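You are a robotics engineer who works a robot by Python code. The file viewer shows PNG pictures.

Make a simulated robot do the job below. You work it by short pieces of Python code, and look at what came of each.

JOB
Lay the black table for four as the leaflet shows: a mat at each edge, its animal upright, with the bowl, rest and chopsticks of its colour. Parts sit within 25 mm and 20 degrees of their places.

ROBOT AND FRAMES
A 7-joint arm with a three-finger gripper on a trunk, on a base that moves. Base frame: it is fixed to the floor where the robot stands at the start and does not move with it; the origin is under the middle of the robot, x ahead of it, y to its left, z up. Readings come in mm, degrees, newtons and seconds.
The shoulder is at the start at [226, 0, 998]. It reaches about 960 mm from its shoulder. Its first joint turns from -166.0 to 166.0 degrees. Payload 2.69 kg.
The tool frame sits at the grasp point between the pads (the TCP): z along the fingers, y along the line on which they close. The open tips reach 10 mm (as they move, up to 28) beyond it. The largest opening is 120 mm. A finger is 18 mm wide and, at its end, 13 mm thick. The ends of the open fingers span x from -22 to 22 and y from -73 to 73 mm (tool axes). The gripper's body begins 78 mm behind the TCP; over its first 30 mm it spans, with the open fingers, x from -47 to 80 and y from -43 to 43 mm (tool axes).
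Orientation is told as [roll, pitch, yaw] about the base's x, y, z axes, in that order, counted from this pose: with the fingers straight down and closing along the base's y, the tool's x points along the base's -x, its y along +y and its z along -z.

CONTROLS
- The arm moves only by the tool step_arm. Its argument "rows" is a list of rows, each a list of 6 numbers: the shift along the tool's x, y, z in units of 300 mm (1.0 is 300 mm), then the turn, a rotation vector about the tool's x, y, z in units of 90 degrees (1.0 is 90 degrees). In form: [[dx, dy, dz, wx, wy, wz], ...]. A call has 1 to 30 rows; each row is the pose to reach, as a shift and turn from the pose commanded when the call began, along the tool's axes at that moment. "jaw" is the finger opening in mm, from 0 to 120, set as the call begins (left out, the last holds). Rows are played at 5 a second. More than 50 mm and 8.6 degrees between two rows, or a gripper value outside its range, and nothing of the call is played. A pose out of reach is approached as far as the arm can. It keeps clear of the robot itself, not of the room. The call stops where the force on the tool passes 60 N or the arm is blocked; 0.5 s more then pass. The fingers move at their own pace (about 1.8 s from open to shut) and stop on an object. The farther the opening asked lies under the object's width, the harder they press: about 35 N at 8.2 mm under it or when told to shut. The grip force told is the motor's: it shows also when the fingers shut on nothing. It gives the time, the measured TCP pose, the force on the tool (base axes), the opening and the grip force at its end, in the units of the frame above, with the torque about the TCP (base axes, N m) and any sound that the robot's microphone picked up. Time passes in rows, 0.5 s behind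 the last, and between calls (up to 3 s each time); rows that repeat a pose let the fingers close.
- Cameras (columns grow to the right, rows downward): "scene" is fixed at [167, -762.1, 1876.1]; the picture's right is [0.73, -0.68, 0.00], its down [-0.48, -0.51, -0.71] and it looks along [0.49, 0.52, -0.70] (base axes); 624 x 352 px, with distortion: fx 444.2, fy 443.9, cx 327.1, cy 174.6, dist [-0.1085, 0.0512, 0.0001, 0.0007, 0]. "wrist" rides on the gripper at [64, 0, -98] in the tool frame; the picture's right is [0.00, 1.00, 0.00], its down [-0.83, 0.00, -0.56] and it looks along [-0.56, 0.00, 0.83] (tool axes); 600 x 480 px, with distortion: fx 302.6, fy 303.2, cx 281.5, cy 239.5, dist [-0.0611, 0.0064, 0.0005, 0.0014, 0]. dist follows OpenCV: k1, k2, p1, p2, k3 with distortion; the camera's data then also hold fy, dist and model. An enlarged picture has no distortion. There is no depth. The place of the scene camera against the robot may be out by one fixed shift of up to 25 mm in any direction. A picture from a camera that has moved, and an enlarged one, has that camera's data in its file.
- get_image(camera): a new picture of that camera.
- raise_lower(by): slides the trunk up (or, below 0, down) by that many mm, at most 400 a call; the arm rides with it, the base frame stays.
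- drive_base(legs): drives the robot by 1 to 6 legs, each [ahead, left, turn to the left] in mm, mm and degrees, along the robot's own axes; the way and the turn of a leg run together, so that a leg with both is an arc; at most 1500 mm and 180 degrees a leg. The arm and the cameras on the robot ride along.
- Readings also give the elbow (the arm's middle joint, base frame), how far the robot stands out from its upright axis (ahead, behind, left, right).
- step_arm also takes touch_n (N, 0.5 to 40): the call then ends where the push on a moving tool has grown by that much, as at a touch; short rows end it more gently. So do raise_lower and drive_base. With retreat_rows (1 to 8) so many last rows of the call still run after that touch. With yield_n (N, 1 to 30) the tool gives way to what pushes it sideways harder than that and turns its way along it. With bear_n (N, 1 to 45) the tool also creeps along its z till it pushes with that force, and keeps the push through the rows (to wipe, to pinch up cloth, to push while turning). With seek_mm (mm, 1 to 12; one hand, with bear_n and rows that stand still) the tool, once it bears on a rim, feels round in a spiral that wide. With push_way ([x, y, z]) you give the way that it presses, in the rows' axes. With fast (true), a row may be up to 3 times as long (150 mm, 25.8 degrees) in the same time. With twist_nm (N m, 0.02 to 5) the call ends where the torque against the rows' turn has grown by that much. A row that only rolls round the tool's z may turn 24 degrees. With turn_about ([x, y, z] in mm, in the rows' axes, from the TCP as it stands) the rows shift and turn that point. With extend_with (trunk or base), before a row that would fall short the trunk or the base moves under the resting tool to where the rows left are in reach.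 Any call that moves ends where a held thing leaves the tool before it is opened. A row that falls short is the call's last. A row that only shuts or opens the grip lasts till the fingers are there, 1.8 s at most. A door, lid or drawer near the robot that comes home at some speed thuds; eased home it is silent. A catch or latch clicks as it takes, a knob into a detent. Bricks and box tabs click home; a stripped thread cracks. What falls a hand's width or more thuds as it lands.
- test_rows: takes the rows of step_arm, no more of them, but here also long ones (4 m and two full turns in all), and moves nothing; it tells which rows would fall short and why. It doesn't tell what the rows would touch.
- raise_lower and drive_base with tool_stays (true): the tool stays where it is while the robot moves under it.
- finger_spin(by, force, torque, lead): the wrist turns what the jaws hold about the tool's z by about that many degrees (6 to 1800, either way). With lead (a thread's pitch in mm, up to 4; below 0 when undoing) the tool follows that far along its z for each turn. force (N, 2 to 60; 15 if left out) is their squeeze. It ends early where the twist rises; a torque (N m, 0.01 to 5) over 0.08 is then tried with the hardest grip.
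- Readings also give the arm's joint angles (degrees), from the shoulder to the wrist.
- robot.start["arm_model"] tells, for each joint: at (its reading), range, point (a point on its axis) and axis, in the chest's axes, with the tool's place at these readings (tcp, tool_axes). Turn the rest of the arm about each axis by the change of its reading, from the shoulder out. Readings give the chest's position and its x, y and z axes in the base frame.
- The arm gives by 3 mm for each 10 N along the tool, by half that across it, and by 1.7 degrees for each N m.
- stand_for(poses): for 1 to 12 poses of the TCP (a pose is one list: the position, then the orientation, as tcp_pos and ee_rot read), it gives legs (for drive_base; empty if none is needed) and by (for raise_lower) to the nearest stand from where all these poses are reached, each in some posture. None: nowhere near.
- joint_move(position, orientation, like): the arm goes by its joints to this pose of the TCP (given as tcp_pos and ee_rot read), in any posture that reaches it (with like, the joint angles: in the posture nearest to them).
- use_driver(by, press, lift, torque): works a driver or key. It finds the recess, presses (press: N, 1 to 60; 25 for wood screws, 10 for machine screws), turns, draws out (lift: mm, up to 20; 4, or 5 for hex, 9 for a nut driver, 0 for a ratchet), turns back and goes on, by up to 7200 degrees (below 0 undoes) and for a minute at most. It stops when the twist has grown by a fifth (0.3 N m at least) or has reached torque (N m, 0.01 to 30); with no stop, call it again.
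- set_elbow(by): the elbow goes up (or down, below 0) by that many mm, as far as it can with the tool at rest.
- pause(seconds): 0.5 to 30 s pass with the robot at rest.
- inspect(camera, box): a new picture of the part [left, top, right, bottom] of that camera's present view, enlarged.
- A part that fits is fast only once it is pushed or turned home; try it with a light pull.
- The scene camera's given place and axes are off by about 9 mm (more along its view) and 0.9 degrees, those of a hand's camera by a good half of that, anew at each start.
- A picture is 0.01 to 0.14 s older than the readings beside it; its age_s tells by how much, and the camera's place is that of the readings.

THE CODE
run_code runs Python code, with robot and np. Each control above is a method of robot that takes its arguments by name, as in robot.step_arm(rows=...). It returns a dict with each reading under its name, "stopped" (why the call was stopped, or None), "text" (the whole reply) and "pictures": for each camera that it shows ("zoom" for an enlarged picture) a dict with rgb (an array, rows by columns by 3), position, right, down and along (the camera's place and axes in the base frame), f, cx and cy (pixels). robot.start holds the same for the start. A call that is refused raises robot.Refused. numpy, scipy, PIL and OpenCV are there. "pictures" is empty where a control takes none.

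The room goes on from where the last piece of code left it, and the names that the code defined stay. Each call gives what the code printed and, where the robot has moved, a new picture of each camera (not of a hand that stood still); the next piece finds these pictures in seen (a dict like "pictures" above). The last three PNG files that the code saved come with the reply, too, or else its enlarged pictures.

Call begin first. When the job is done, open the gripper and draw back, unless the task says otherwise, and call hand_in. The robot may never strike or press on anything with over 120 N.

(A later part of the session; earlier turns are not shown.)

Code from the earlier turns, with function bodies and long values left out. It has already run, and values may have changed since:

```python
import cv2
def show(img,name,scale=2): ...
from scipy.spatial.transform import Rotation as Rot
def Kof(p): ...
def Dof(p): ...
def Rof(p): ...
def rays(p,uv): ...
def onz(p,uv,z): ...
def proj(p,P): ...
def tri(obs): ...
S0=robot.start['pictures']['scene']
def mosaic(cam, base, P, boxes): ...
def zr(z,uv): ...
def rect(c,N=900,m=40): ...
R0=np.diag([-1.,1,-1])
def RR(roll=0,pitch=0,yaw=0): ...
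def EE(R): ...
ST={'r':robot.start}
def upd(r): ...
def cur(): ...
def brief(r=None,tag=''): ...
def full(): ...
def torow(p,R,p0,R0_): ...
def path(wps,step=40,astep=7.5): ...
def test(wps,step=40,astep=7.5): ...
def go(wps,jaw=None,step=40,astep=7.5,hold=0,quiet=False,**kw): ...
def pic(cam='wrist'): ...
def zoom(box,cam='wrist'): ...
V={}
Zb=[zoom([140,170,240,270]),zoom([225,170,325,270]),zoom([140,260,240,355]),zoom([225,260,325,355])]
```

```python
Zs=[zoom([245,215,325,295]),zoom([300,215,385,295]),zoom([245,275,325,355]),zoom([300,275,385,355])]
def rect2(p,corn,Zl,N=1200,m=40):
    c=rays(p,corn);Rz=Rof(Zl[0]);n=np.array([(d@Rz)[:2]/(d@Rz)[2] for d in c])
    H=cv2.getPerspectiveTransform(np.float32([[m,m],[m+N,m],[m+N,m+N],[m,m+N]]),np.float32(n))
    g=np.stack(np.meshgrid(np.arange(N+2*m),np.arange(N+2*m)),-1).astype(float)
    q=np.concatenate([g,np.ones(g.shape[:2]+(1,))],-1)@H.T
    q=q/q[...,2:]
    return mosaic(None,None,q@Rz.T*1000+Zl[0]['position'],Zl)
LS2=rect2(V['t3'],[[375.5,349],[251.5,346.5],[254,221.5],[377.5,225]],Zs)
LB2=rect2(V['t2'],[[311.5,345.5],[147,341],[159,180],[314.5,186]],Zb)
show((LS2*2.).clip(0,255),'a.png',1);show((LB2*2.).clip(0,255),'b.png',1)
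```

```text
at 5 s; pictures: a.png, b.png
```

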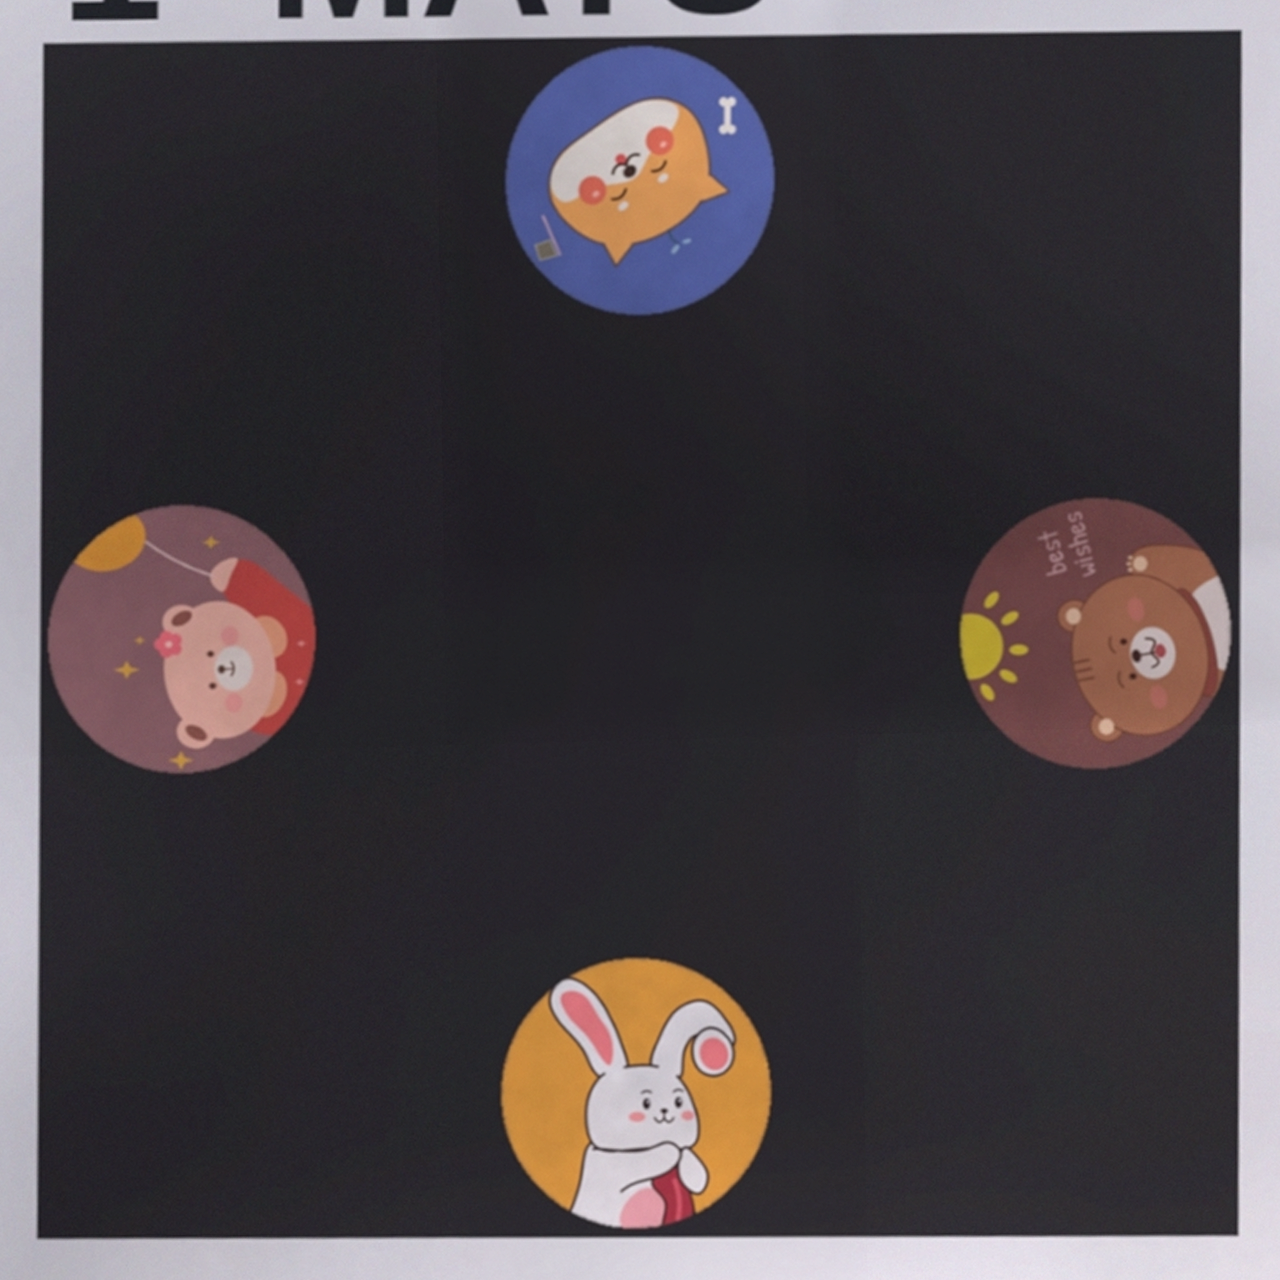

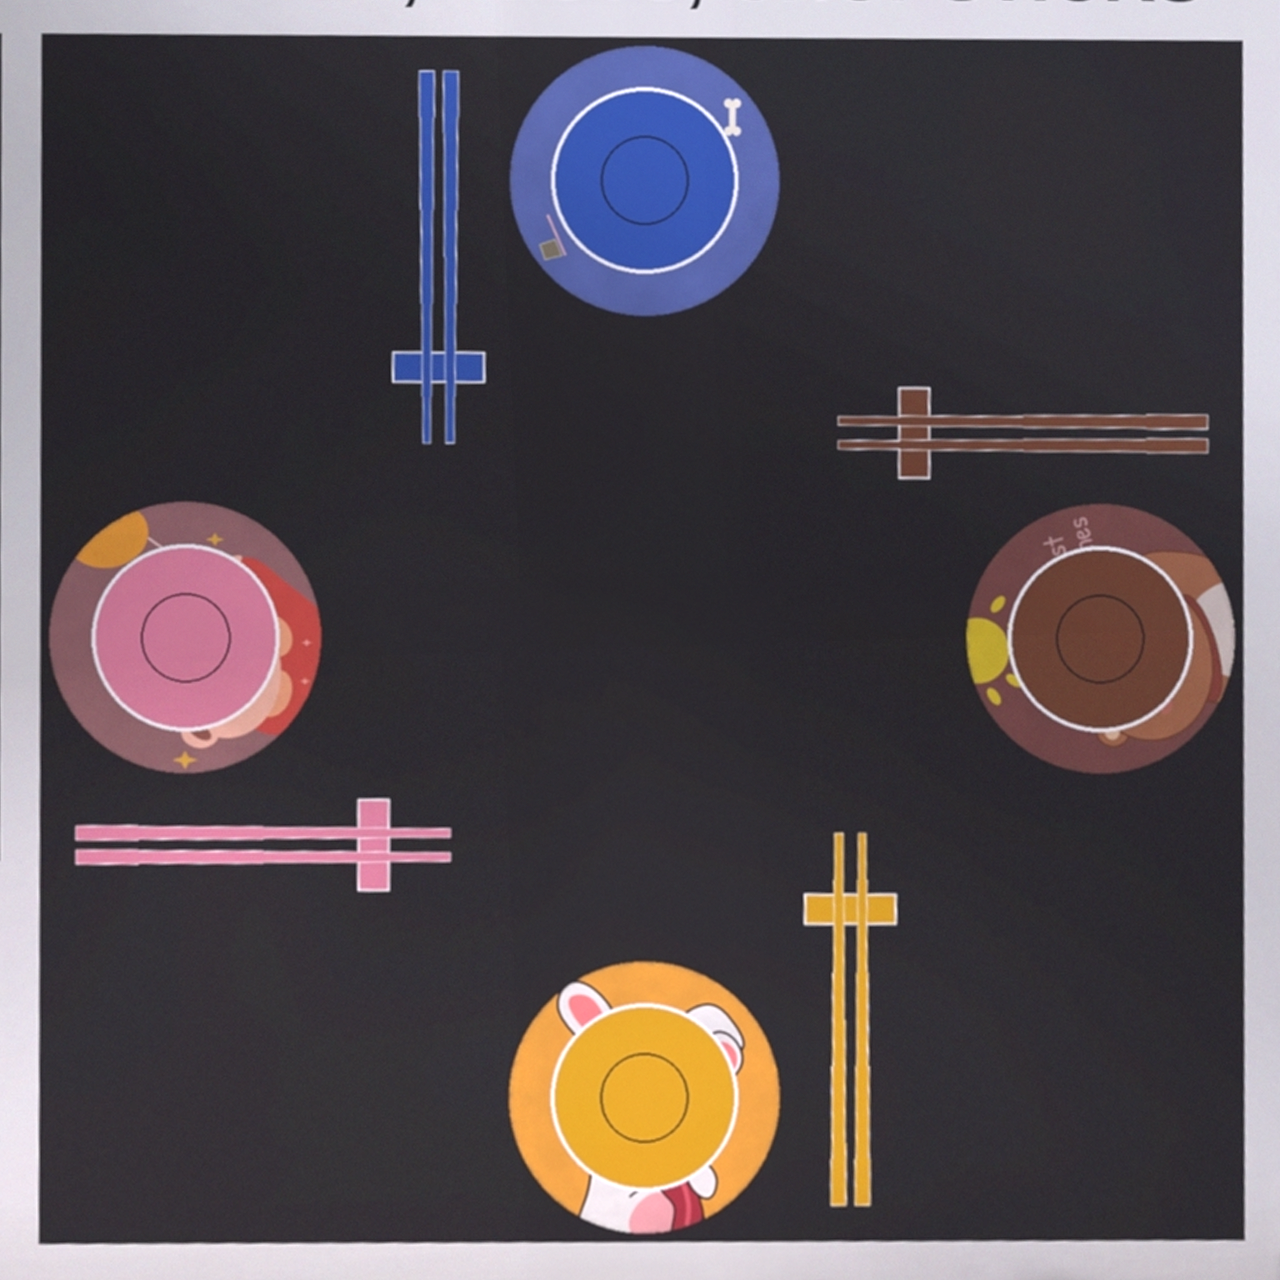

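```python
def topview(Zl,cx,cy,half,z,res=1.0,yaw=0):
    # image up = +x (turned by yaw), right = -y
    n=int(2*half/res);a=(np.arange(n)-(n-1)/2)*res
    U,Vv=np.meshgrid(a,a);c,s=np.cos(np.radians(yaw)),np.sin(np.radians(yaw))
    X=-Vv;Y=-U
    P=np.stack([cx+c*X-s*Y,cy+s*X+c*Y,np.full_like(X,z)],-1)
    out=np.zeros(P.shape,np.float32);w=np.zeros(P.shape[:2],np.float32)
    for p in Zl:
        cc=(P.reshape(-1,3)-np.array(p['position']))@Rof(p)
        zz=np.maximum(cc[:,2],1e-3);x=cc[:,0]/zz;y=cc[:,1]/zz;D=Dof(p);r2=x*x+y*y
        k=1+D[0]*r2+D[1]*r2*r2
        xd=x*k+2*D[2]*x*y+D[3]*(r2+2*x*x);yd=y*k+D[2]*(r2+2*y*y)+2*D[3]*x*y
        u=(p['f']*xd+p['cx']).reshape(n,n).astype(np.float32);v=(p.get('fy',p['f'])*yd+p['cy']).reshape(n,n).astype(np.float32)
        H,W=p['rgb'].shape[:2]
        m=np.clip(np.minimum(np.minimum(u-1,W-2-u),np.minimum(v-1,H-2-v)),0,30)*((r2<3)&(cc[:,2]>1)).reshape(n,n)
        out+=cv2.remap(p['rgb'],np.clip(u,-9,9999),np.clip(v,-9,9999),cv2.INTER_CUBIC).astype(np.float32)*m[...,None];w+=m
    img=(out/np.maximum(w,1e-6)[...,None]).clip(0,255).astype(np.uint8)
    def toW(uv):
        uv=np.array(uv,float).reshape(-1,2);X=-(uv[:,1]-(n-1)/2)*res;Y=-(uv[:,0]-(n-1)/2)*res
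        return np.c_[cx+c*X-s*Y,cy+s*X+c*Y]
    def toI(xy):
        xy=np.array(xy,float).reshape(-1,np.array(xy).shape[-1])[:,:2]-[cx,cy];X=c*xy[:,0]+s*xy[:,1];Y=-s*xy[:,0]+c*xy[:,1]
        return np.c_[-Y/res+(n-1)/2,-X/res+(n-1)/2]
    return img,toW,toI
def scene_table():
    return [zoom(b,'scene') for b in ([290,130,460,250],[430,130,615,260],[290,225,470,352],[440,225,620,352])]
ZT0=scene_table()
img,toW,toI=topview(ZT0,1036,-412,400,750,0.7,-5)
show((img*1.4).clip(0,255),'a.png',1)
```

```text
at 5 s; pictures: a.png
```

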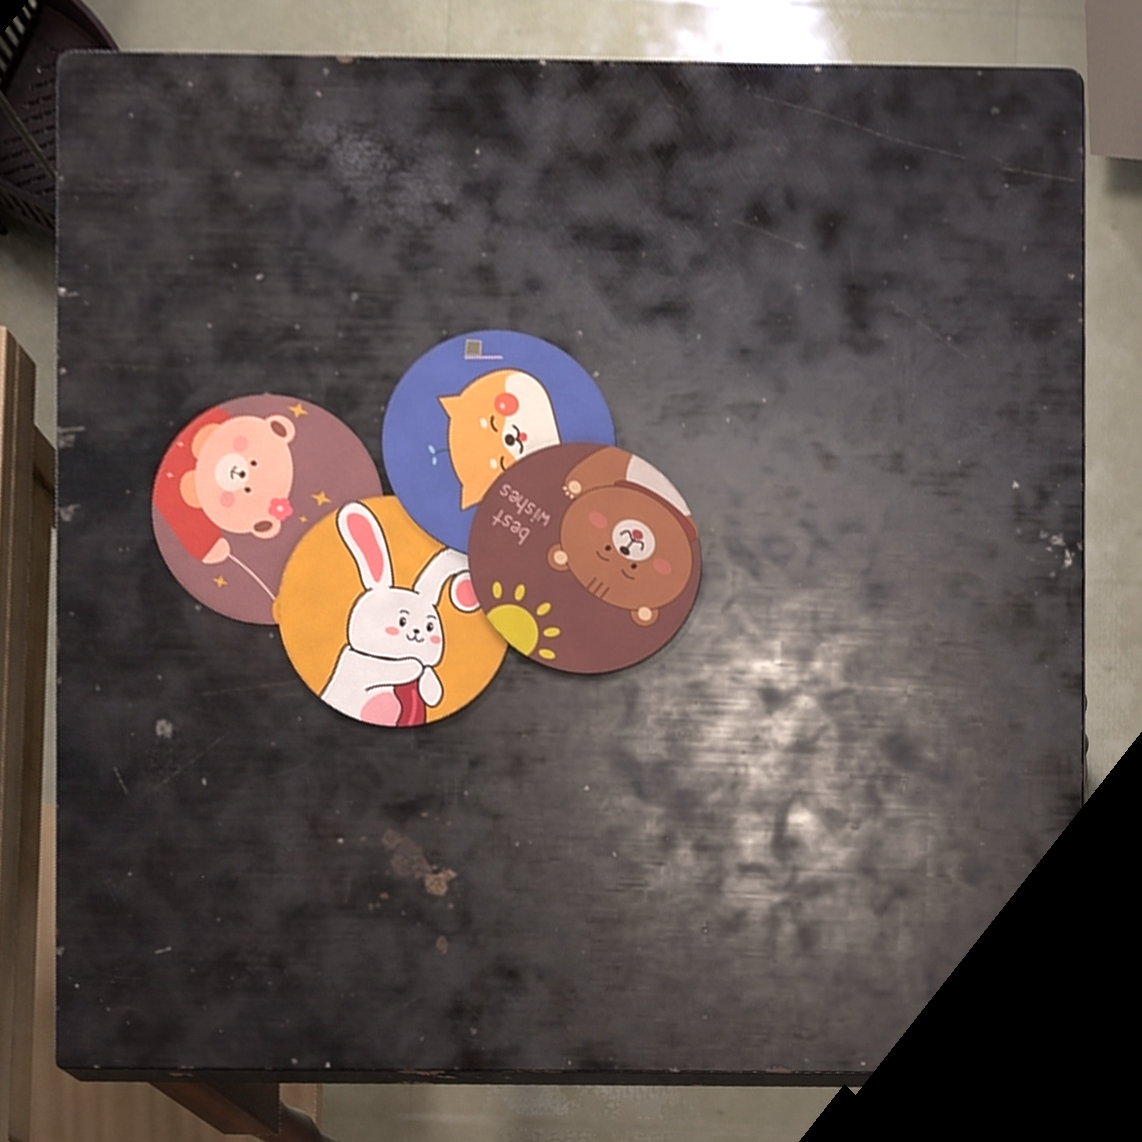

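```python
r=go([([700,200,1020],RR(0,0,-5))]);V['t4']=pic()
print(test([([620,-150,1020],RR(0,10,-30)),([560,-350,1020],RR(0,25,-50))]))
r=go([([620,-150,1020],RR(0,10,-30)),([560,-350,1020],RR(0,25,-50))]);full()
```

```text
t 6.4 tcp [697.4, 201.9, 1020.8] rot [0.2, -0.5, -5.1] F [0.3, -0.4, -0.2] open 119.9 ff 0.0 stop None
would fall short: row 14, 15, 16 (row 14: the arm would meet the robot's body; short by 21.0 mm and 2.0 degrees; another posture of the arm reaches the last pose; with extend_with the robot looks for a place from which the rows are in reach)
 t 9.6 tcp [591.1, -266.7, 1021.8] rot [0.3, 19.1, -41.4] F [0.1, -0.3, -0.4] open 119.9 ff 0.2 stop None
clock: 9.6
tcp_pos: [591.1, -266.7, 1021.8]
ee_rot: [0.3, 19.1, -41.4]
force: [0.1, -0.3, -0.4]
torque: [-0.02, -0.02, -0.03]
opening: 119.9
finger_force: 0.2
joint angles: [83.2, 113.1, -77.8, 83.8, -52.1, 115.7, -127.5]
elbow: [299.1, -323.8, 1146.6]
out of reach, approached as far as the arm can: row 14 (row 14: the arm would meet the robot's body; short by 18.0 mm and 2.0 degrees)
joints allow a turn about the tool's z of: [0.0, -40.0]
trunk travel left (down, up): [-575.0, 38.0]
robot x, y, heading: [5.6, -1.1, 0.4]
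stands out: [697.0, 306.0, 306.0, 400.0]
chest position: [126.9, 0.3, 999.4]
chest axes: [[1.0, 0.0001, -0.0001], [-0.0001, 1.0, -0.0001], [0.0001, 0.0001, 1.0]]
at 10 s; pictures: scene, wrist
```

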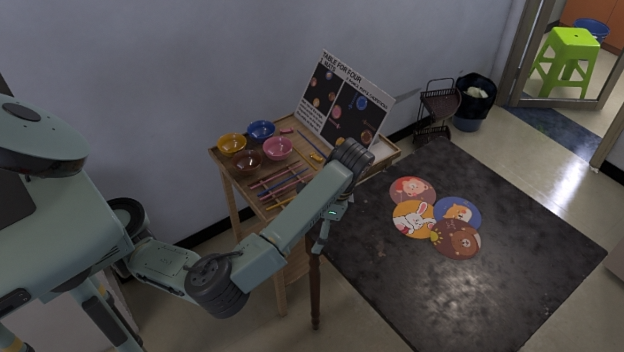

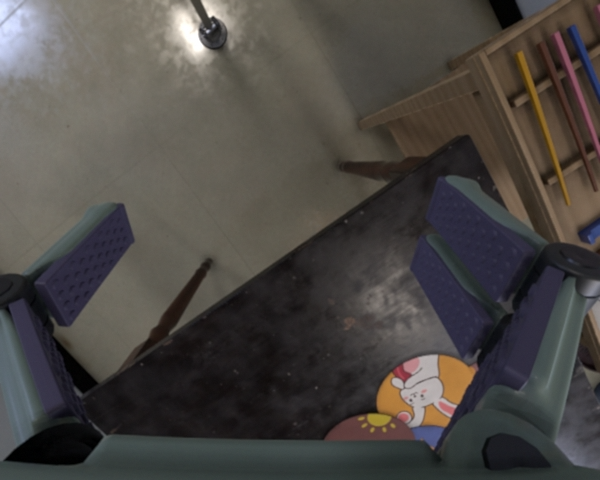

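```python
p=pic();V['f1']=p
print(onz(p,[[212,38],[209,262],[341,166],[364,124],[0,0],[0,250]],0))
z=zoom([150,0,280,100]);show(z['rgb']*1.0,'a.png',1)
z=zoom([0,90,220,352],'scene');show(z['rgb'],'b.png',2)
```

```text
[[  112.2  -153.5     0. ]
 [  677.3  -717.3     0. ]
 [  732.7   -93.5     0. ]
 [  672.1    60.9     0. ]
 [ -491.8  -610.      0. ]
 [   63.5 -1343.      0. ]]
at 10 s; pictures: a.png, b.png
```

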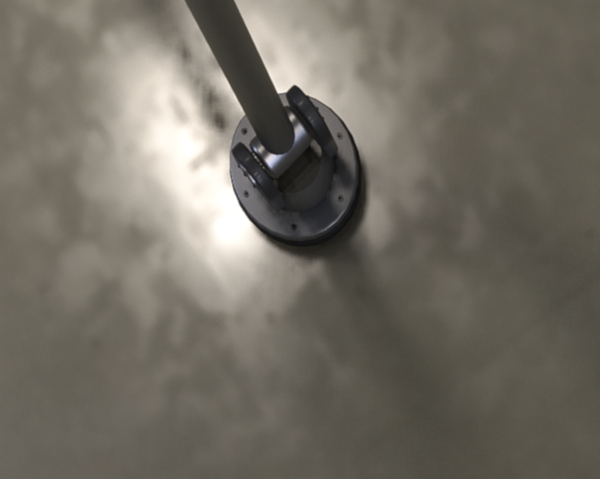

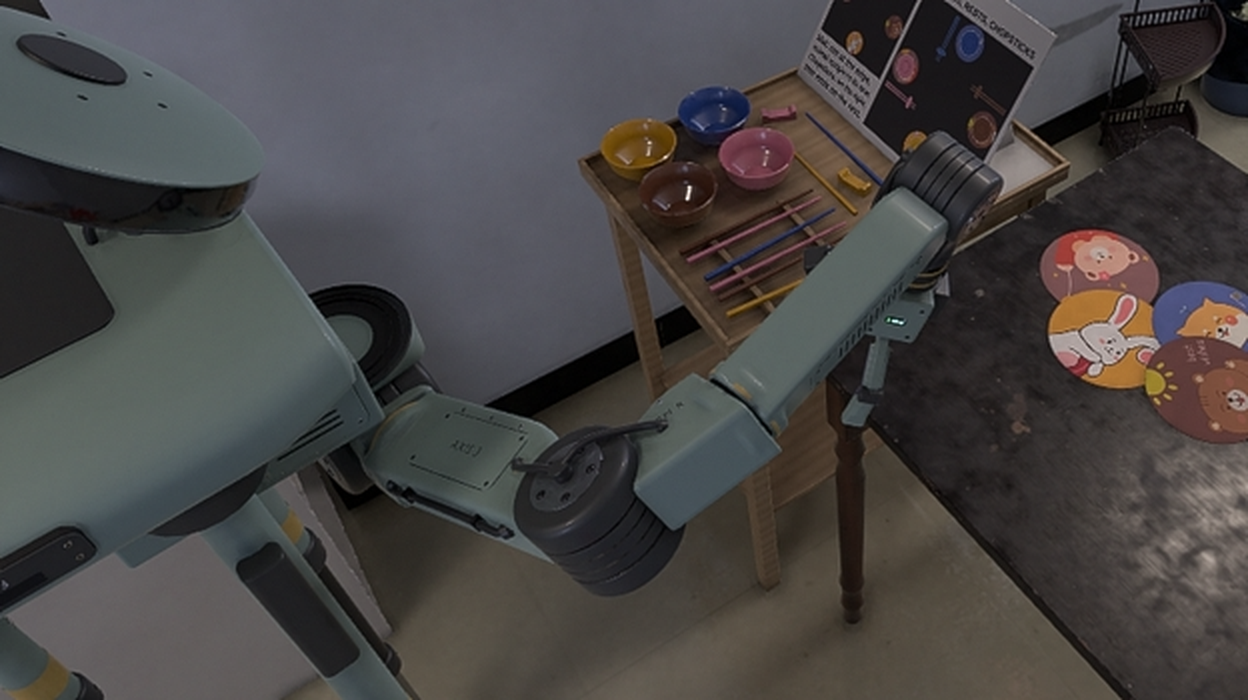

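```python
r=go([([640,-60,1000],RR(0,10,0))])
def base(): return np.array(ST['r']['robot x, y, heading'],float)
def drive_to(x,y,h,**kw):
    b=base();a=np.radians(b[2]);d=np.array([x-b[0],y-b[1]])
    ah=d@[np.cos(a),np.sin(a)];le=d@[-np.sin(a),np.cos(a)];dt=(h-b[2]+180)%360-180
    if abs(dt)<1.0: legs=[[ah,le,0]]
    else: legs=[[ah,le,0],[0,0,dt]]
    r=upd(robot.drive_base(legs=[[float(v) for v in l] for l in legs],**kw));print('base',r['robot x, y, heading'],r['stopped']);return r
r=drive_to(300,-340,-5);full()
```

```text
t 11.3 tcp [639.4, -60.5, 1000.0] rot [-0.1, 9.9, 0.2] F [-0.7, 0.0, -0.2] open 119.9 ff 0.1 stop None
base [303.2, -335.9, -5.0] None
clock: 15.3
tcp_pos: [932.4, -450.5, 999.2]
ee_rot: [0.1, 9.8, -4.8]
force: [0.6, 0.1, -0.3]
torque: [0.01, -0.02, 0.02]
opening: 119.9
finger_force: 0.1
joint angles: [64.0, 114.1, -73.9, 100.8, -55.9, 107.0, -135.7]
elbow: [677.2, -643.7, 1156.5]
trunk travel left (down, up): [-575.0, 38.0]
robot x, y, heading: [303.2, -335.9, -5.0]
stands out: [736.0, 306.0, 306.0, 352.0]
chest position: [427.7, -346.0, 997.7]
chest axes: [[0.9964, -0.0846, 0.0], [0.0846, 0.9964, -0.0001], [0.0, 0.0001, 1.0]]
at 15 s; pictures: scene, wrist
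```

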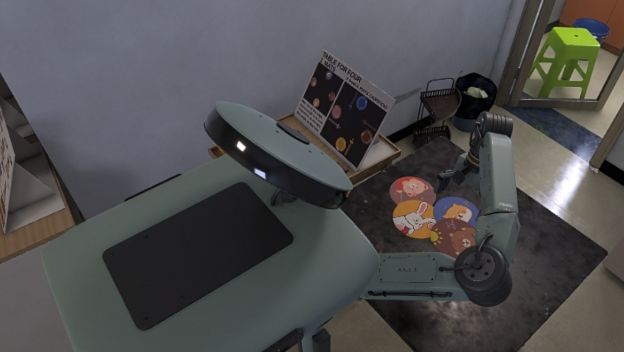

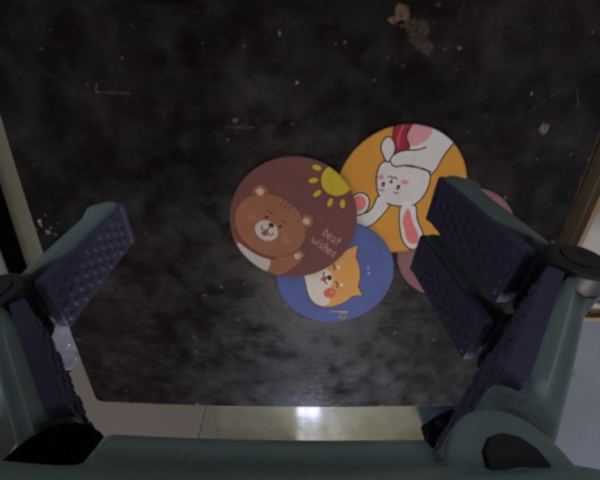

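```python
z=zoom([0,60,120,270],'scene');show((z['rgb']*1.6).clip(0,255),'a.png',2)
z=zoom([0,90,60,160],'scene');show((z['rgb']*1.6).clip(0,255),'b.png',2)
z=zoom([0,150,60,235],'scene');show((z['rgb']*1.6).clip(0,255),'c.png',2)
print(onz(S0,[[5,232],[72,226],[0,260]],750))
```

```text
[[-22.6 600.2 750. ]
 [159.4 468.  750. ]
 [-67.7 491.  750. ]]
at 15 s; pictures: a.png, b.png, c.png
```

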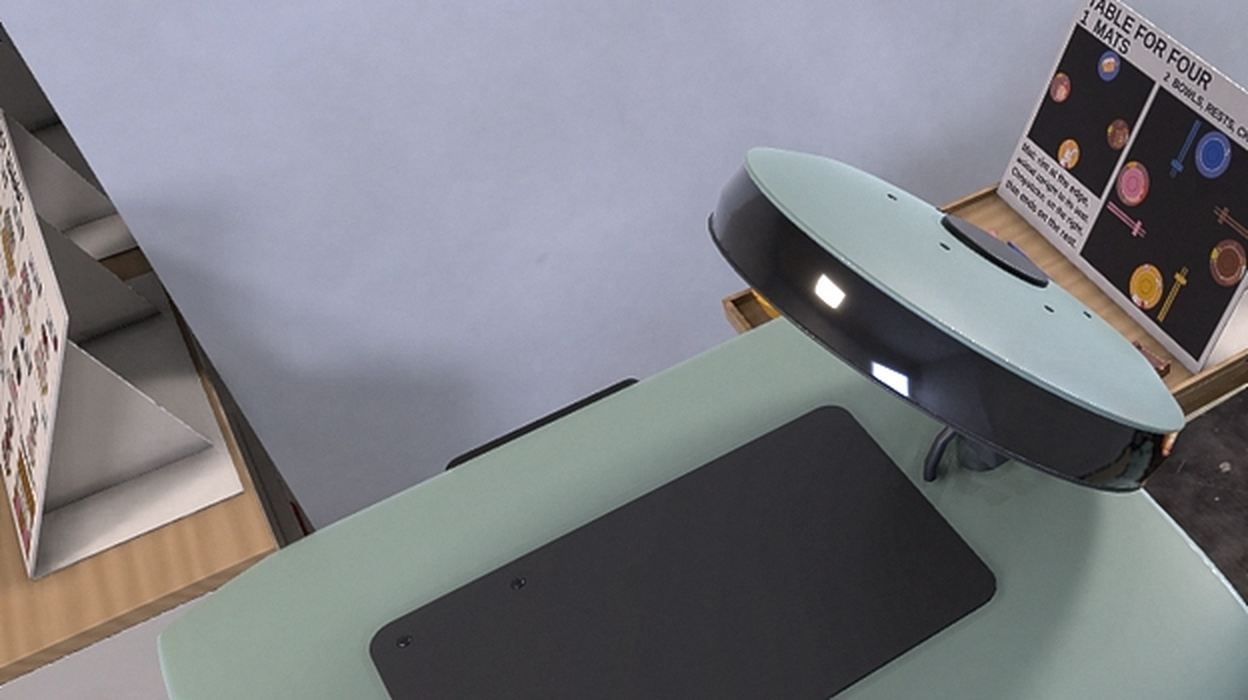

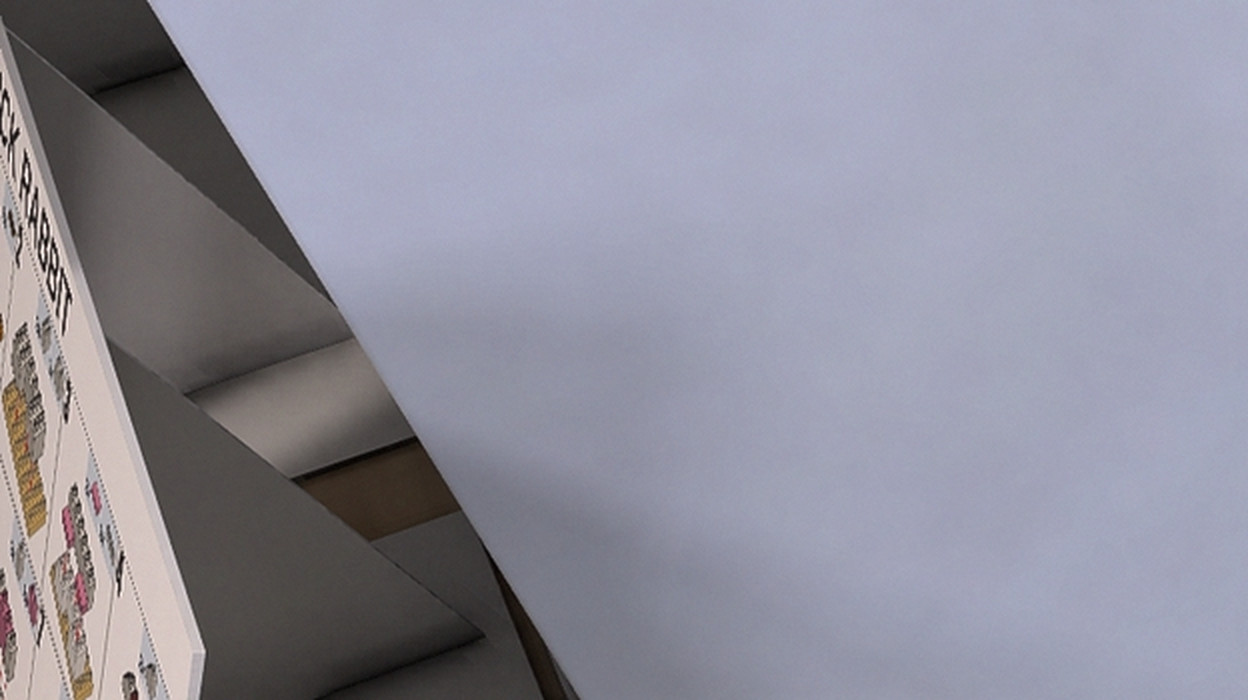

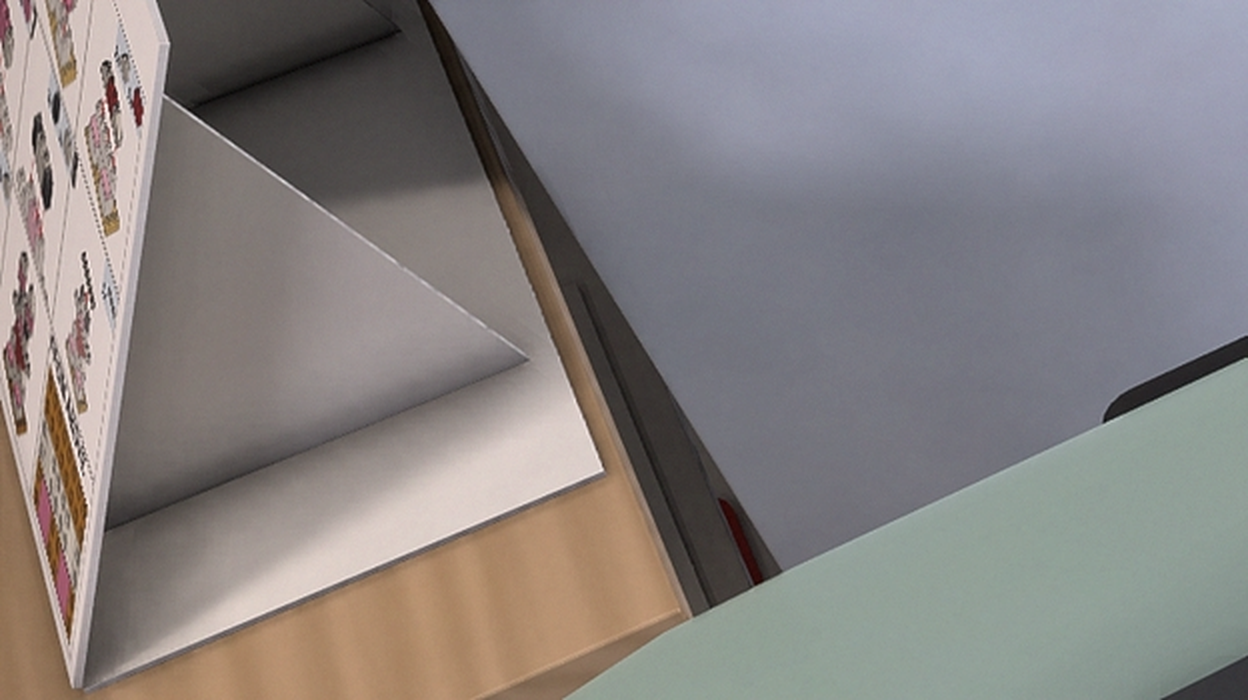

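```python
CP=np.array([64.,0,-98]);CA=np.array([-0.557,0,0.8305])
def look_pose(t,yaw,pitch,dist,roll=0):
    R=RR(roll,pitch,yaw);return np.array(t,float)-dist*(R@CA)-R@CP,R
def reach_ok(wps,**k):
    t=test(wps,**k);return t.startswith('every'),t
def snap(box=(135,60,415,300)):
    z=zoom(box);z['tcp'],z['R']=cur();return z
CAL=[]
for yaw,pitch,dist in [(-5,10,330),(20,0,300),(-5,28,270),(-45,10,300),(-90,5,320),(-90,28,260),(-130,20,280),(-60,-5,330),(-20,15,240)]:
    w=look_pose([1060,-330,750],yaw,pitch,dist)
    ok,t=reach_ok([w])
    if not ok or w[0][2]<850: print(yaw,pitch,w[0],t);continue
    r=go([w],hold=2);robot.pause(seconds=0.5);upd(robot.pause(seconds=0.5))
    CAL.append(snap((135,110,425,370)))
print(len(CAL),CAL[0]['rgb'].shape,{k:v for k,v in CAL[0].items() if k!='rgb'})
show(np.vstack([np.hstack([c['rgb'] for c in CAL[i:i+3]]+[np.zeros_like(CAL[0]['rgb'])]*(3-len(CAL[i:i+3]))) for i in range(0,len(CAL),3)]),'a.png',0.7)
```

```text
t 16.8 tcp [972.4, -323.3, 944.4] rot [0.1, 9.8, -4.9] F [-0.5, -0.6, 0.2] open 119.9 ff 0.0 stop None
 t 19.1 tcp [963.6, -363.6, 900.0] rot [-0.1, 0.4, 19.7] F [-0.4, -0.4, 0.5] open 119.9 ff 0.0 stop None
 t 21.7 tcp [1041.7, -329.4, 904.2] rot [0.2, 27.8, -4.7] F [0.3, -0.3, -0.3] open 119.9 ff 0.0 stop None
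 t 24.4 tcp [1009.1, -274.9, 915.4] rot [0.2, 10.1, -45.2] F [-0.2, -0.5, 0.9] open 119.9 ff 0.1 stop None
 t 27.3 tcp [1059.7, -230.5, 928.8] rot [-0.4, 5.1, -90.4] F [0.3, -0.3, 0.4] open 119.9 ff 0.1 stop None
 t 29.7 tcp [1059.5, -315.4, 893.2] rot [-0.3, 27.6, -90.1] F [-0.1, 0.7, 0.2] open 119.9 ff 0.1 stop None
 t 32.3 tcp [1087.4, -298.1, 907.0] rot [0.3, 20.5, -129.9] F [-0.5, 0.5, -0.8] open 119.9 ff 0.1 stop None
 t 35.8 tcp [992.6, -214.2, 915.9] rot [-0.2, -4.9, -59.7] F [0.3, -0.3, -0.2] open 119.9 ff 0.0 stop None
 t 38.6 tcp [1018.7, -316.6, 865.8] rot [0.2, 15.4, -19.9] F [0.1, 1.2, 0.8] open 119.9 ff 0.1 stop None
9 (479, 600, 3) {'position': array([ 926.1, -319.3, 1051.2]), 'right': array([0.1, 1. , 0. ]), 'down': array([ 0.9, -0.1,  0.4]), 'along': array([ 0.4, -0. , -0.9]), 'f': 543.0, 'cx': 303.6, 'cy': 238.5, 'age_s': 0.052, 'tcp': array([ 972.3, -323.5,  944.6]), 'R': array([[-1. ,  0.1, -0.2],
       [ 0.1,  1. ,  0. ],
       [ 0.2,  0. , -1. ]])}
at 40 s; pictures: scene, wrist, a.png
```

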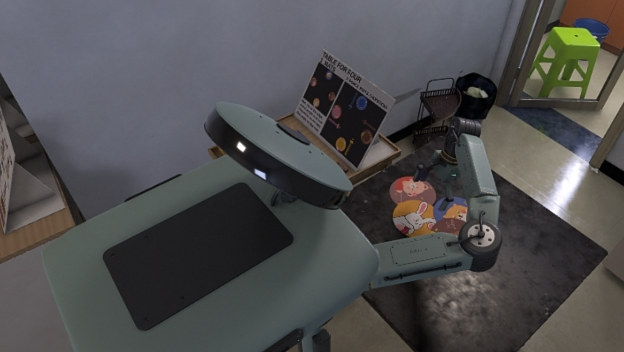

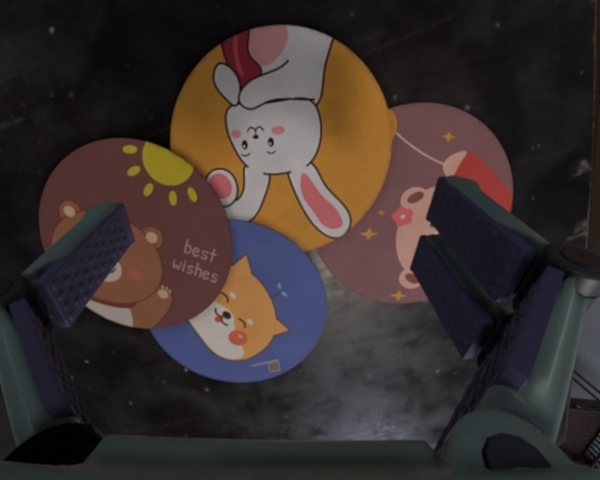

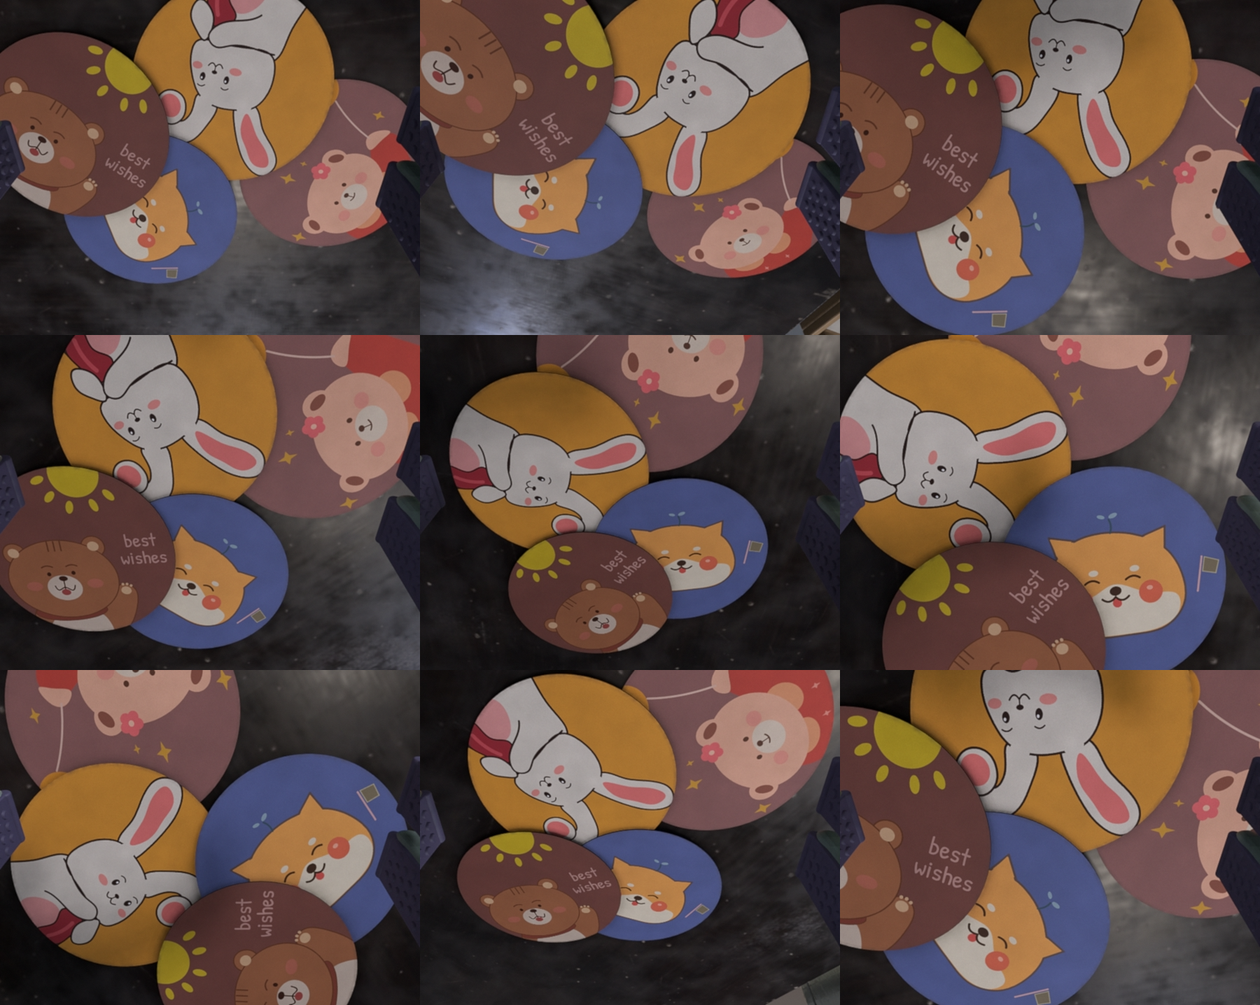

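```python
from scipy.optimize import least_squares
from scipy.sparse import lil_matrix
def gray(i): return cv2.cvtColor(i,cv2.COLOR_RGB2GRAY).astype(np.float32)
res=0.5
TV=[topview([c],1070,-330,230,750,res,0) for c in CAL]
ref,toW,toI=topview(ZT0,1070,-330,230,750,res,0)
def feats(img,n=150):
    g=gray(img);m=cv2.erode((g>35).astype(np.uint8),np.ones((9,9),np.uint8))
    return cv2.goodFeaturesToTrack(g,n,0.02,16,mask=m,blockSize=7).reshape(-1,2)
def match(a,b,pt,h=20,s=45,off=(0,0)):
    x,y=int(round(pt[0])),int(round(pt[1]));X,Y=x+int(off[0]),y+int(off[1])
    if min(x,y)<h or max(x,y)>=a.shape[0]-h or min(X,Y)<h+s or max(X,Y)>=b.shape[0]-h-s: return None
    t=a[y-h:y+h+1,x-h:x+h+1];w=b[Y-h-s:Y+h+s+1,X-h-s:X+h+s+1]
    if (t.max(-1)==0).any(): return None
    c=cv2.matchTemplate(w,t,cv2.TM_CCOEFF_NORMED);_,mx,_,(i,j)=cv2.minMaxLoc(c)
    if mx<0.9 or i in(0,2*s) or j in (0,2*s): return None
    dx=.5*(c[j,i-1]-c[j,i+1])/(c[j,i-1]-2*c[j,i]+c[j,i+1]);dy=.5*(c[j-1,i]-c[j+1,i])/(c[j-1,i]-2*c[j,i]+c[j+1,i])
    return np.array([X-s+i+dx,Y-s+j+dy])
F=np.round(feats(TV[0][0]))
obs=[];sobs=[]
for k,f in enumerate(F):
    o=[(0,f)]
    for i in range(1,len(CAL)):
        m=match(TV[0][0],TV[i][0],f)
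        if m is not None: o.append((i,m))
    if len(o)>=5:
        obs.append([(i,proj(CAL[i],np.r_[toW(m)[0],750])[0]) for i,m in o])
        m=match(TV[0][0],ref,f,s=70);sobs.append(None if m is None else np.r_[toW(m)[0],750])
print(len(obs),sum(len(o) for o in obs),sum(s is not None for s in sobs))
X0=np.array([tri([(CAL[i],uv) for i,uv in o])[0] for o in obs])
I=np.array([i for o in obs for i,_ in o]);J=np.array([k for k,o in enumerate(obs) for _ in o]);UV=np.array([uv for o in obs for _,uv in o])
Rc=np.array([Rof(c) for c in CAL]);Pc=np.array([c['position'] for c in CAL]);Fc=np.array([[c['f'],c['cx'],c['cy']] for c in CAL]);n=len(CAL)
def resid(x):
    he=x[:6];pv=x[6:6+6*n].reshape(n,6);X=x[6+6*n:].reshape(-1,3)
    Rn=Rc@Rot.from_rotvec(np.radians(he[:3]+pv[:,:3])).as_matrix();Pn=Pc+Rc@he[3:]+pv[:,3:]
    c=np.einsum('ni,nij->nj',X[J]-Pn[I],Rn[I])
    uv=c[:,:2]/c[:,2:]*Fc[I,:1]+Fc[I,1:]
    return np.r_[(uv-UV).ravel()/0.4,(pv[:,:3]/0.12).ravel(),(pv[:,3:]/0.4).ravel(),he[:3]/1,he[3:]/6]
sol=least_squares(resid,np.r_[np.zeros(6+6*n),X0.ravel()],loss='soft_l1')
x=sol.x;HE=x[:6].copy();XB=x[6+6*n:].reshape(-1,3)
np.set_printoptions(precision=2)
print('he',HE,'rms px',np.median(np.abs(resid(x)[:2*len(I)]))*0.4);print(x[6:6+6*n].reshape(n,6))
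print('sd',np.sqrt(np.diag(np.linalg.inv(sol.jac.T@sol.jac)))[:6])
print(XB[np.argsort(XB[:,1])][::3])
```

```text
82 679 80
he [-0.04  0.09 -0.34  2.61 -0.28  3.47] rms px 0.047907168166219094
[[-0.04 -0.03  0.06  0.28  0.05  0.71]
 [ 0.02  0.01  0.    0.4  -0.03 -0.78]
 [ 0.02  0.08 -0.   -0.03  0.08 -0.13]
 [ 0.01 -0.08 -0.07 -0.13 -0.16  0.18]
 [ 0.03 -0.03  0.02 -0.46 -0.4  -0.18]
 [ 0.04  0.04  0.03 -0.12  0.    0.64]
 [-0.03  0.02  0.04  0.46 -0.27  0.16]
 [-0.02  0.01 -0.11 -0.12  0.86 -0.12]
 [-0.03 -0.01  0.   -0.14  0.22 -0.32]]
sd [0.07 0.09 0.17 0.45 0.48 2.47]
[[1025.51 -477.52  749.62]
 [1036.74 -464.48  749.88]
 [1067.31 -438.41  751.2 ]
 [1017.35 -425.33  751.03]
 [1052.99 -413.49  751.91]
 [ 971.31 -407.25  751.13]
 [ 958.84 -402.94  751.  ]
 [1098.41 -400.57  749.96]
 [1033.68 -395.34  752.14]
 [1141.33 -394.01  749.69]
 [ 996.17 -390.66  751.82]
 [1095.36 -388.14  750.07]
 [1123.64 -383.54  750.05]
 [1167.34 -379.35  750.08]
 [1007.34 -377.69  752.25]
 [1177.17 -371.36  750.14]
 [1139.92 -362.42  750.66]
 [1022.07 -358.29  749.08]
 [1137.77 -349.67  750.76]
 [1100.92 -341.38  751.11]
 [ 958.19 -330.77  749.19]
 [ 961.54 -316.37  749.38]
 [1011.41 -290.78  750.22]
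 [1066.18 -271.76  750.51]
 [1143.42 -251.44  747.74]
 [1072.65 -232.85  748.06]
 [1063.09 -224.97  748.1 ]
 [1060.56 -213.97  748.  ]]
at 40 s; pictures: none, as the robot has not moved
```

```python
def wait(s=0.5): return upd(robot.pause(seconds=s))
def jaw(o,n=1):
    r=upd(robot.step_arm(rows=[[0]*6]*n,jaw=float(o)));return r
def down(dz,tn=2.5,step=4,quiet=True):
    p,R=cur();return go([(p-[0,0,dz],R)],step=step,touch_n=tn,quiet=quiet)
go([([900,-520,850],RR(0,0,-20)),([900,-520,790],None)])
TT={}
for o in (120,80,45,20,0):
    jaw(o);p,R=cur()
    go([([900,-520,785 if o<120 else 770],RR(0,0,-20))],quiet=True)
    r=down(30,2.0,step=2);r2=wait(1.0);brief(r2,'  rest')
    TT[o]=(r2['tcp_pos'][2],r2['force'][2],r2['opening'])
    if o==120: full()
    go([([900,-520,795],RR(0,0,-20))],quiet=True)
print(TT)
```

```text
t 41.6 tcp [904.0, -523.6, 791.4] rot [-0.2, 0.2, -20.0] F [0.7, 0.1, -0.2] open 119.9 ff 0.0 stop None
 t 44.8 tcp [896.8, -517.9, 756.8] rot [-0.1, 0.0, -20.0] F [-0.4, -0.2, 0.6] open 119.9 ff 0.6 stop stopped in row 9: the force on the tool changed by as much as was asked; the commanded pose now lies on the row's line, as far along as the tool got
  rest t 45.8 tcp [898.6, -516.5, 757.3] rot [-0.2, 0.2, -19.9] F [-0.2, -1.1, 0.3] open 119.9 ff 0.4 stop None
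clock: 45.8
tcp_pos: [898.6, -516.5, 757.3]
ee_rot: [-0.2, 0.2, -19.9]
force: [-0.2, -1.1, 0.3]
mean force: [-0.03, 0.09, 0.15]
torque: [0.04, -0.02, -0.05]
opening: 119.9
finger_force: 0.4
joint angles: [80.0, 90.4, -91.0, 122.9, -90.3, 89.2, -122.0]
elbow: [590.9, -710.6, 999.3]
trunk travel left (down, up): [-574.0, 39.0]
robot x, y, heading: [303.2, -335.9, -5.0]
stands out: [662.0, 306.0, 306.0, 415.0]
chest position: [426.3, -346.7, 996.4]
chest axes: [[0.9964, -0.0848, 0.0], [0.0848, 0.9964, 0.0], [0.0, 0.0, 1.0]]
 t 50.4 tcp [900.0, -519.4, 769.2] rot [-0.2, -0.1, -19.9] F [-0.2, 0.3, 0.1] open 80.1 ff 0.3 stop stopped in row 9: the force on the tool changed by as much as was asked; the commanded pose now lies on the row's line, as far along as the tool got
  rest t 51.4 tcp [900.0, -519.5, 769.2] rot [-0.2, -0.1, -19.9] F [0.3, -0.2, 0.3] open 80.1 ff 0.3 stop None
 t 55.6 tcp [899.7, -520.1, 774.4] rot [0.2, -0.2, -20.3] F [-0.1, 0.2, 0.2] open 44.8 ff 0.1 stop stopped in row 8: the force on the tool changed by as much as was asked; the commanded pose now lies on the row's line, as far along as the tool got
  rest t 56.6 tcp [899.7, -520.1, 774.5] rot [0.3, -0.2, -20.3] F [0.3, -0.5, 0.8] open 44.8 ff 0.0 stop None
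 t 60.6 tcp [901.0, -516.9, 774.3] rot [0.2, -0.1, -19.9] F [-0.8, 0.5, 0.0] open 20.3 ff 0.0 stop stopped in row 7: the force on the tool changed by as much as was asked; the commanded pose now lies on the row's line, as far along as the tool got
  rest t 61.6 tcp [901.3, -517.6, 773.2] rot [0.2, -0.1, -19.9] F [0.7, 0.0, 0.1] open 20.3 ff 0.1 stop None
 t 65.9 tcp [901.0, -519.6, 772.0] rot [-0.2, 0.0, -20.0] F [0.4, -0.3, -0.1] open 0.0 ff 28.3 stop stopped in row 9: the force on the tool changed by as much as was asked; the commanded pose now lies on the row's line, as far along as the tool got
  rest t 66.9 tcp [901.0, -519.6, 772.1] rot [-0.2, 0.0, -20.0] F [-0.2, -0.1, -0.9] open 0.0 ff 28.3 stop None
{120: (757.3, 0.3, 119.9), 80: (769.2, 0.3, 80.1), 45: (774.5, 0.8, 44.8), 20: (773.2, 0.1, 20.3), 0: (772.1, -0.9, 0.0)}
at 67 s; pictures: scene, wrist
```

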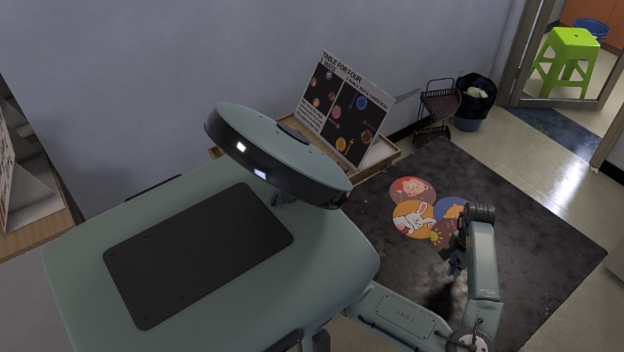

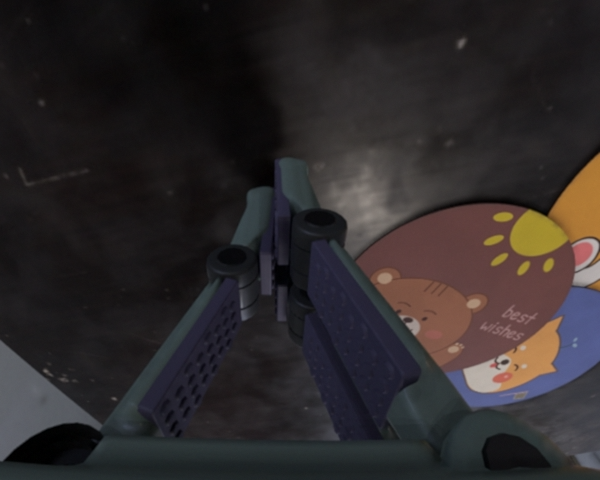

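```python
ZT=746.5
def ext(o): return float(np.interp(o,[0,20,45,80,120],[25.6,27.2,28.0,22.7,10.5]))
def corr(p):
    q=dict(p);R=Rof(p);Rn=R@Rot.from_rotvec(np.radians(HE[:3])).as_matrix()
    q['position']=np.array(p['position'])+R@HE[3:];q['right'],q['down'],q['along']=Rn.T;return q
def wpic(): return corr(pic('wrist'))
def wz(box): return corr(zoom(box,'wrist'))
def wz_at(P,half=60):
    p=wpic();u,v=proj(p,P)[0];w=half;h=half*0.8
    u=np.clip(u,w,600-w);v=np.clip(v,h,480-h)
    return wz([u-w,v-h,u+w,v+h])
def fine(p,R,n=1):
    for i in range(n):
        wait(0.5);go([(p,R)],quiet=True,step=15)
    return wait(0.5)
TC=np.array([1040.,-405]);TA=-5.
def T(u,v,z=None):
    c,s=np.cos(np.radians(TA)),np.sin(np.radians(TA));xy=TC+[c*u-s*v,s*u+c*v]
    return xy if z is None else np.r_[xy,z]
def Tinv(p):
    c,s=np.cos(np.radians(TA)),np.sin(np.radians(TA));d=np.array(p)[...,:2]-TC
    return np.stack([c*d[...,0]+s*d[...,1],-s*d[...,0]+c*d[...,1]],-1)
go([([900,-520,900],RR(0,0,-20))],jaw=120)
CORN={}
for nm,(u,v),w in [('nr',(-355,-355),(T(-230,-260,930),RR(0,10,-95))),('fr',(355,-355),(T(130,-220,960),RR(0,0,-45))),('fl',(355,355),(T(130,200,960),RR(0,0,15))),('nl',(-355,355),(T(-280,300,940),RR(0,25,-5)))]:
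    ok,t=reach_ok([w])
    if not ok: print(nm,t);continue
    go([w]);wait(1.0);CORN[nm]=wz_at(T(u,v,ZT),90)
ims=[]
for nm,(u,v) in dict(nr=(-355,-355),fr=(355,-355),fl=(355,355),nl=(-355,355)).items():
    if nm in CORN: ims.append(topview([CORN[nm]],*T(u*0.93,v*0.93),75,ZT,0.25,TA)[0])
    else: ims.append(np.zeros((600,600,3),np.uint8))
show((np.vstack([np.hstack([ims[2],ims[1]]),np.hstack([ims[3],ims[0]])])*1.8).clip(0,255),'a.png',1)
```

```text
t 68.6 tcp [897.5, -519.0, 903.1] rot [0.0, 0.0, -20.4] F [0.3, 0.3, 0.6] open 73.9 ff 0.0 stop None
 t 71.4 tcp [788.6, -645.3, 928.9] rot [-0.2, 10.2, -95.1] F [0.3, -1.0, 0.9] open 119.5 ff 0.1 stop None
 t 75.0 tcp [1153.0, -635.2, 962.6] rot [0.4, 0.0, -44.9] F [-0.3, 1.0, -0.6] open 119.5 ff 0.1 stop None
 t 78.8 tcp [1185.1, -217.2, 957.8] rot [0.0, 0.5, 14.7] F [-1.0, 0.7, 0.2] open 119.5 ff 0.1 stop None
 t 82.4 tcp [788.1, -87.2, 937.7] rot [-0.1, 24.3, -5.1] F [-0.4, 0.1, 0.1] open 119.5 ff 0.1 stop None
at 83 s; pictures: scene, wrist, a.png
```

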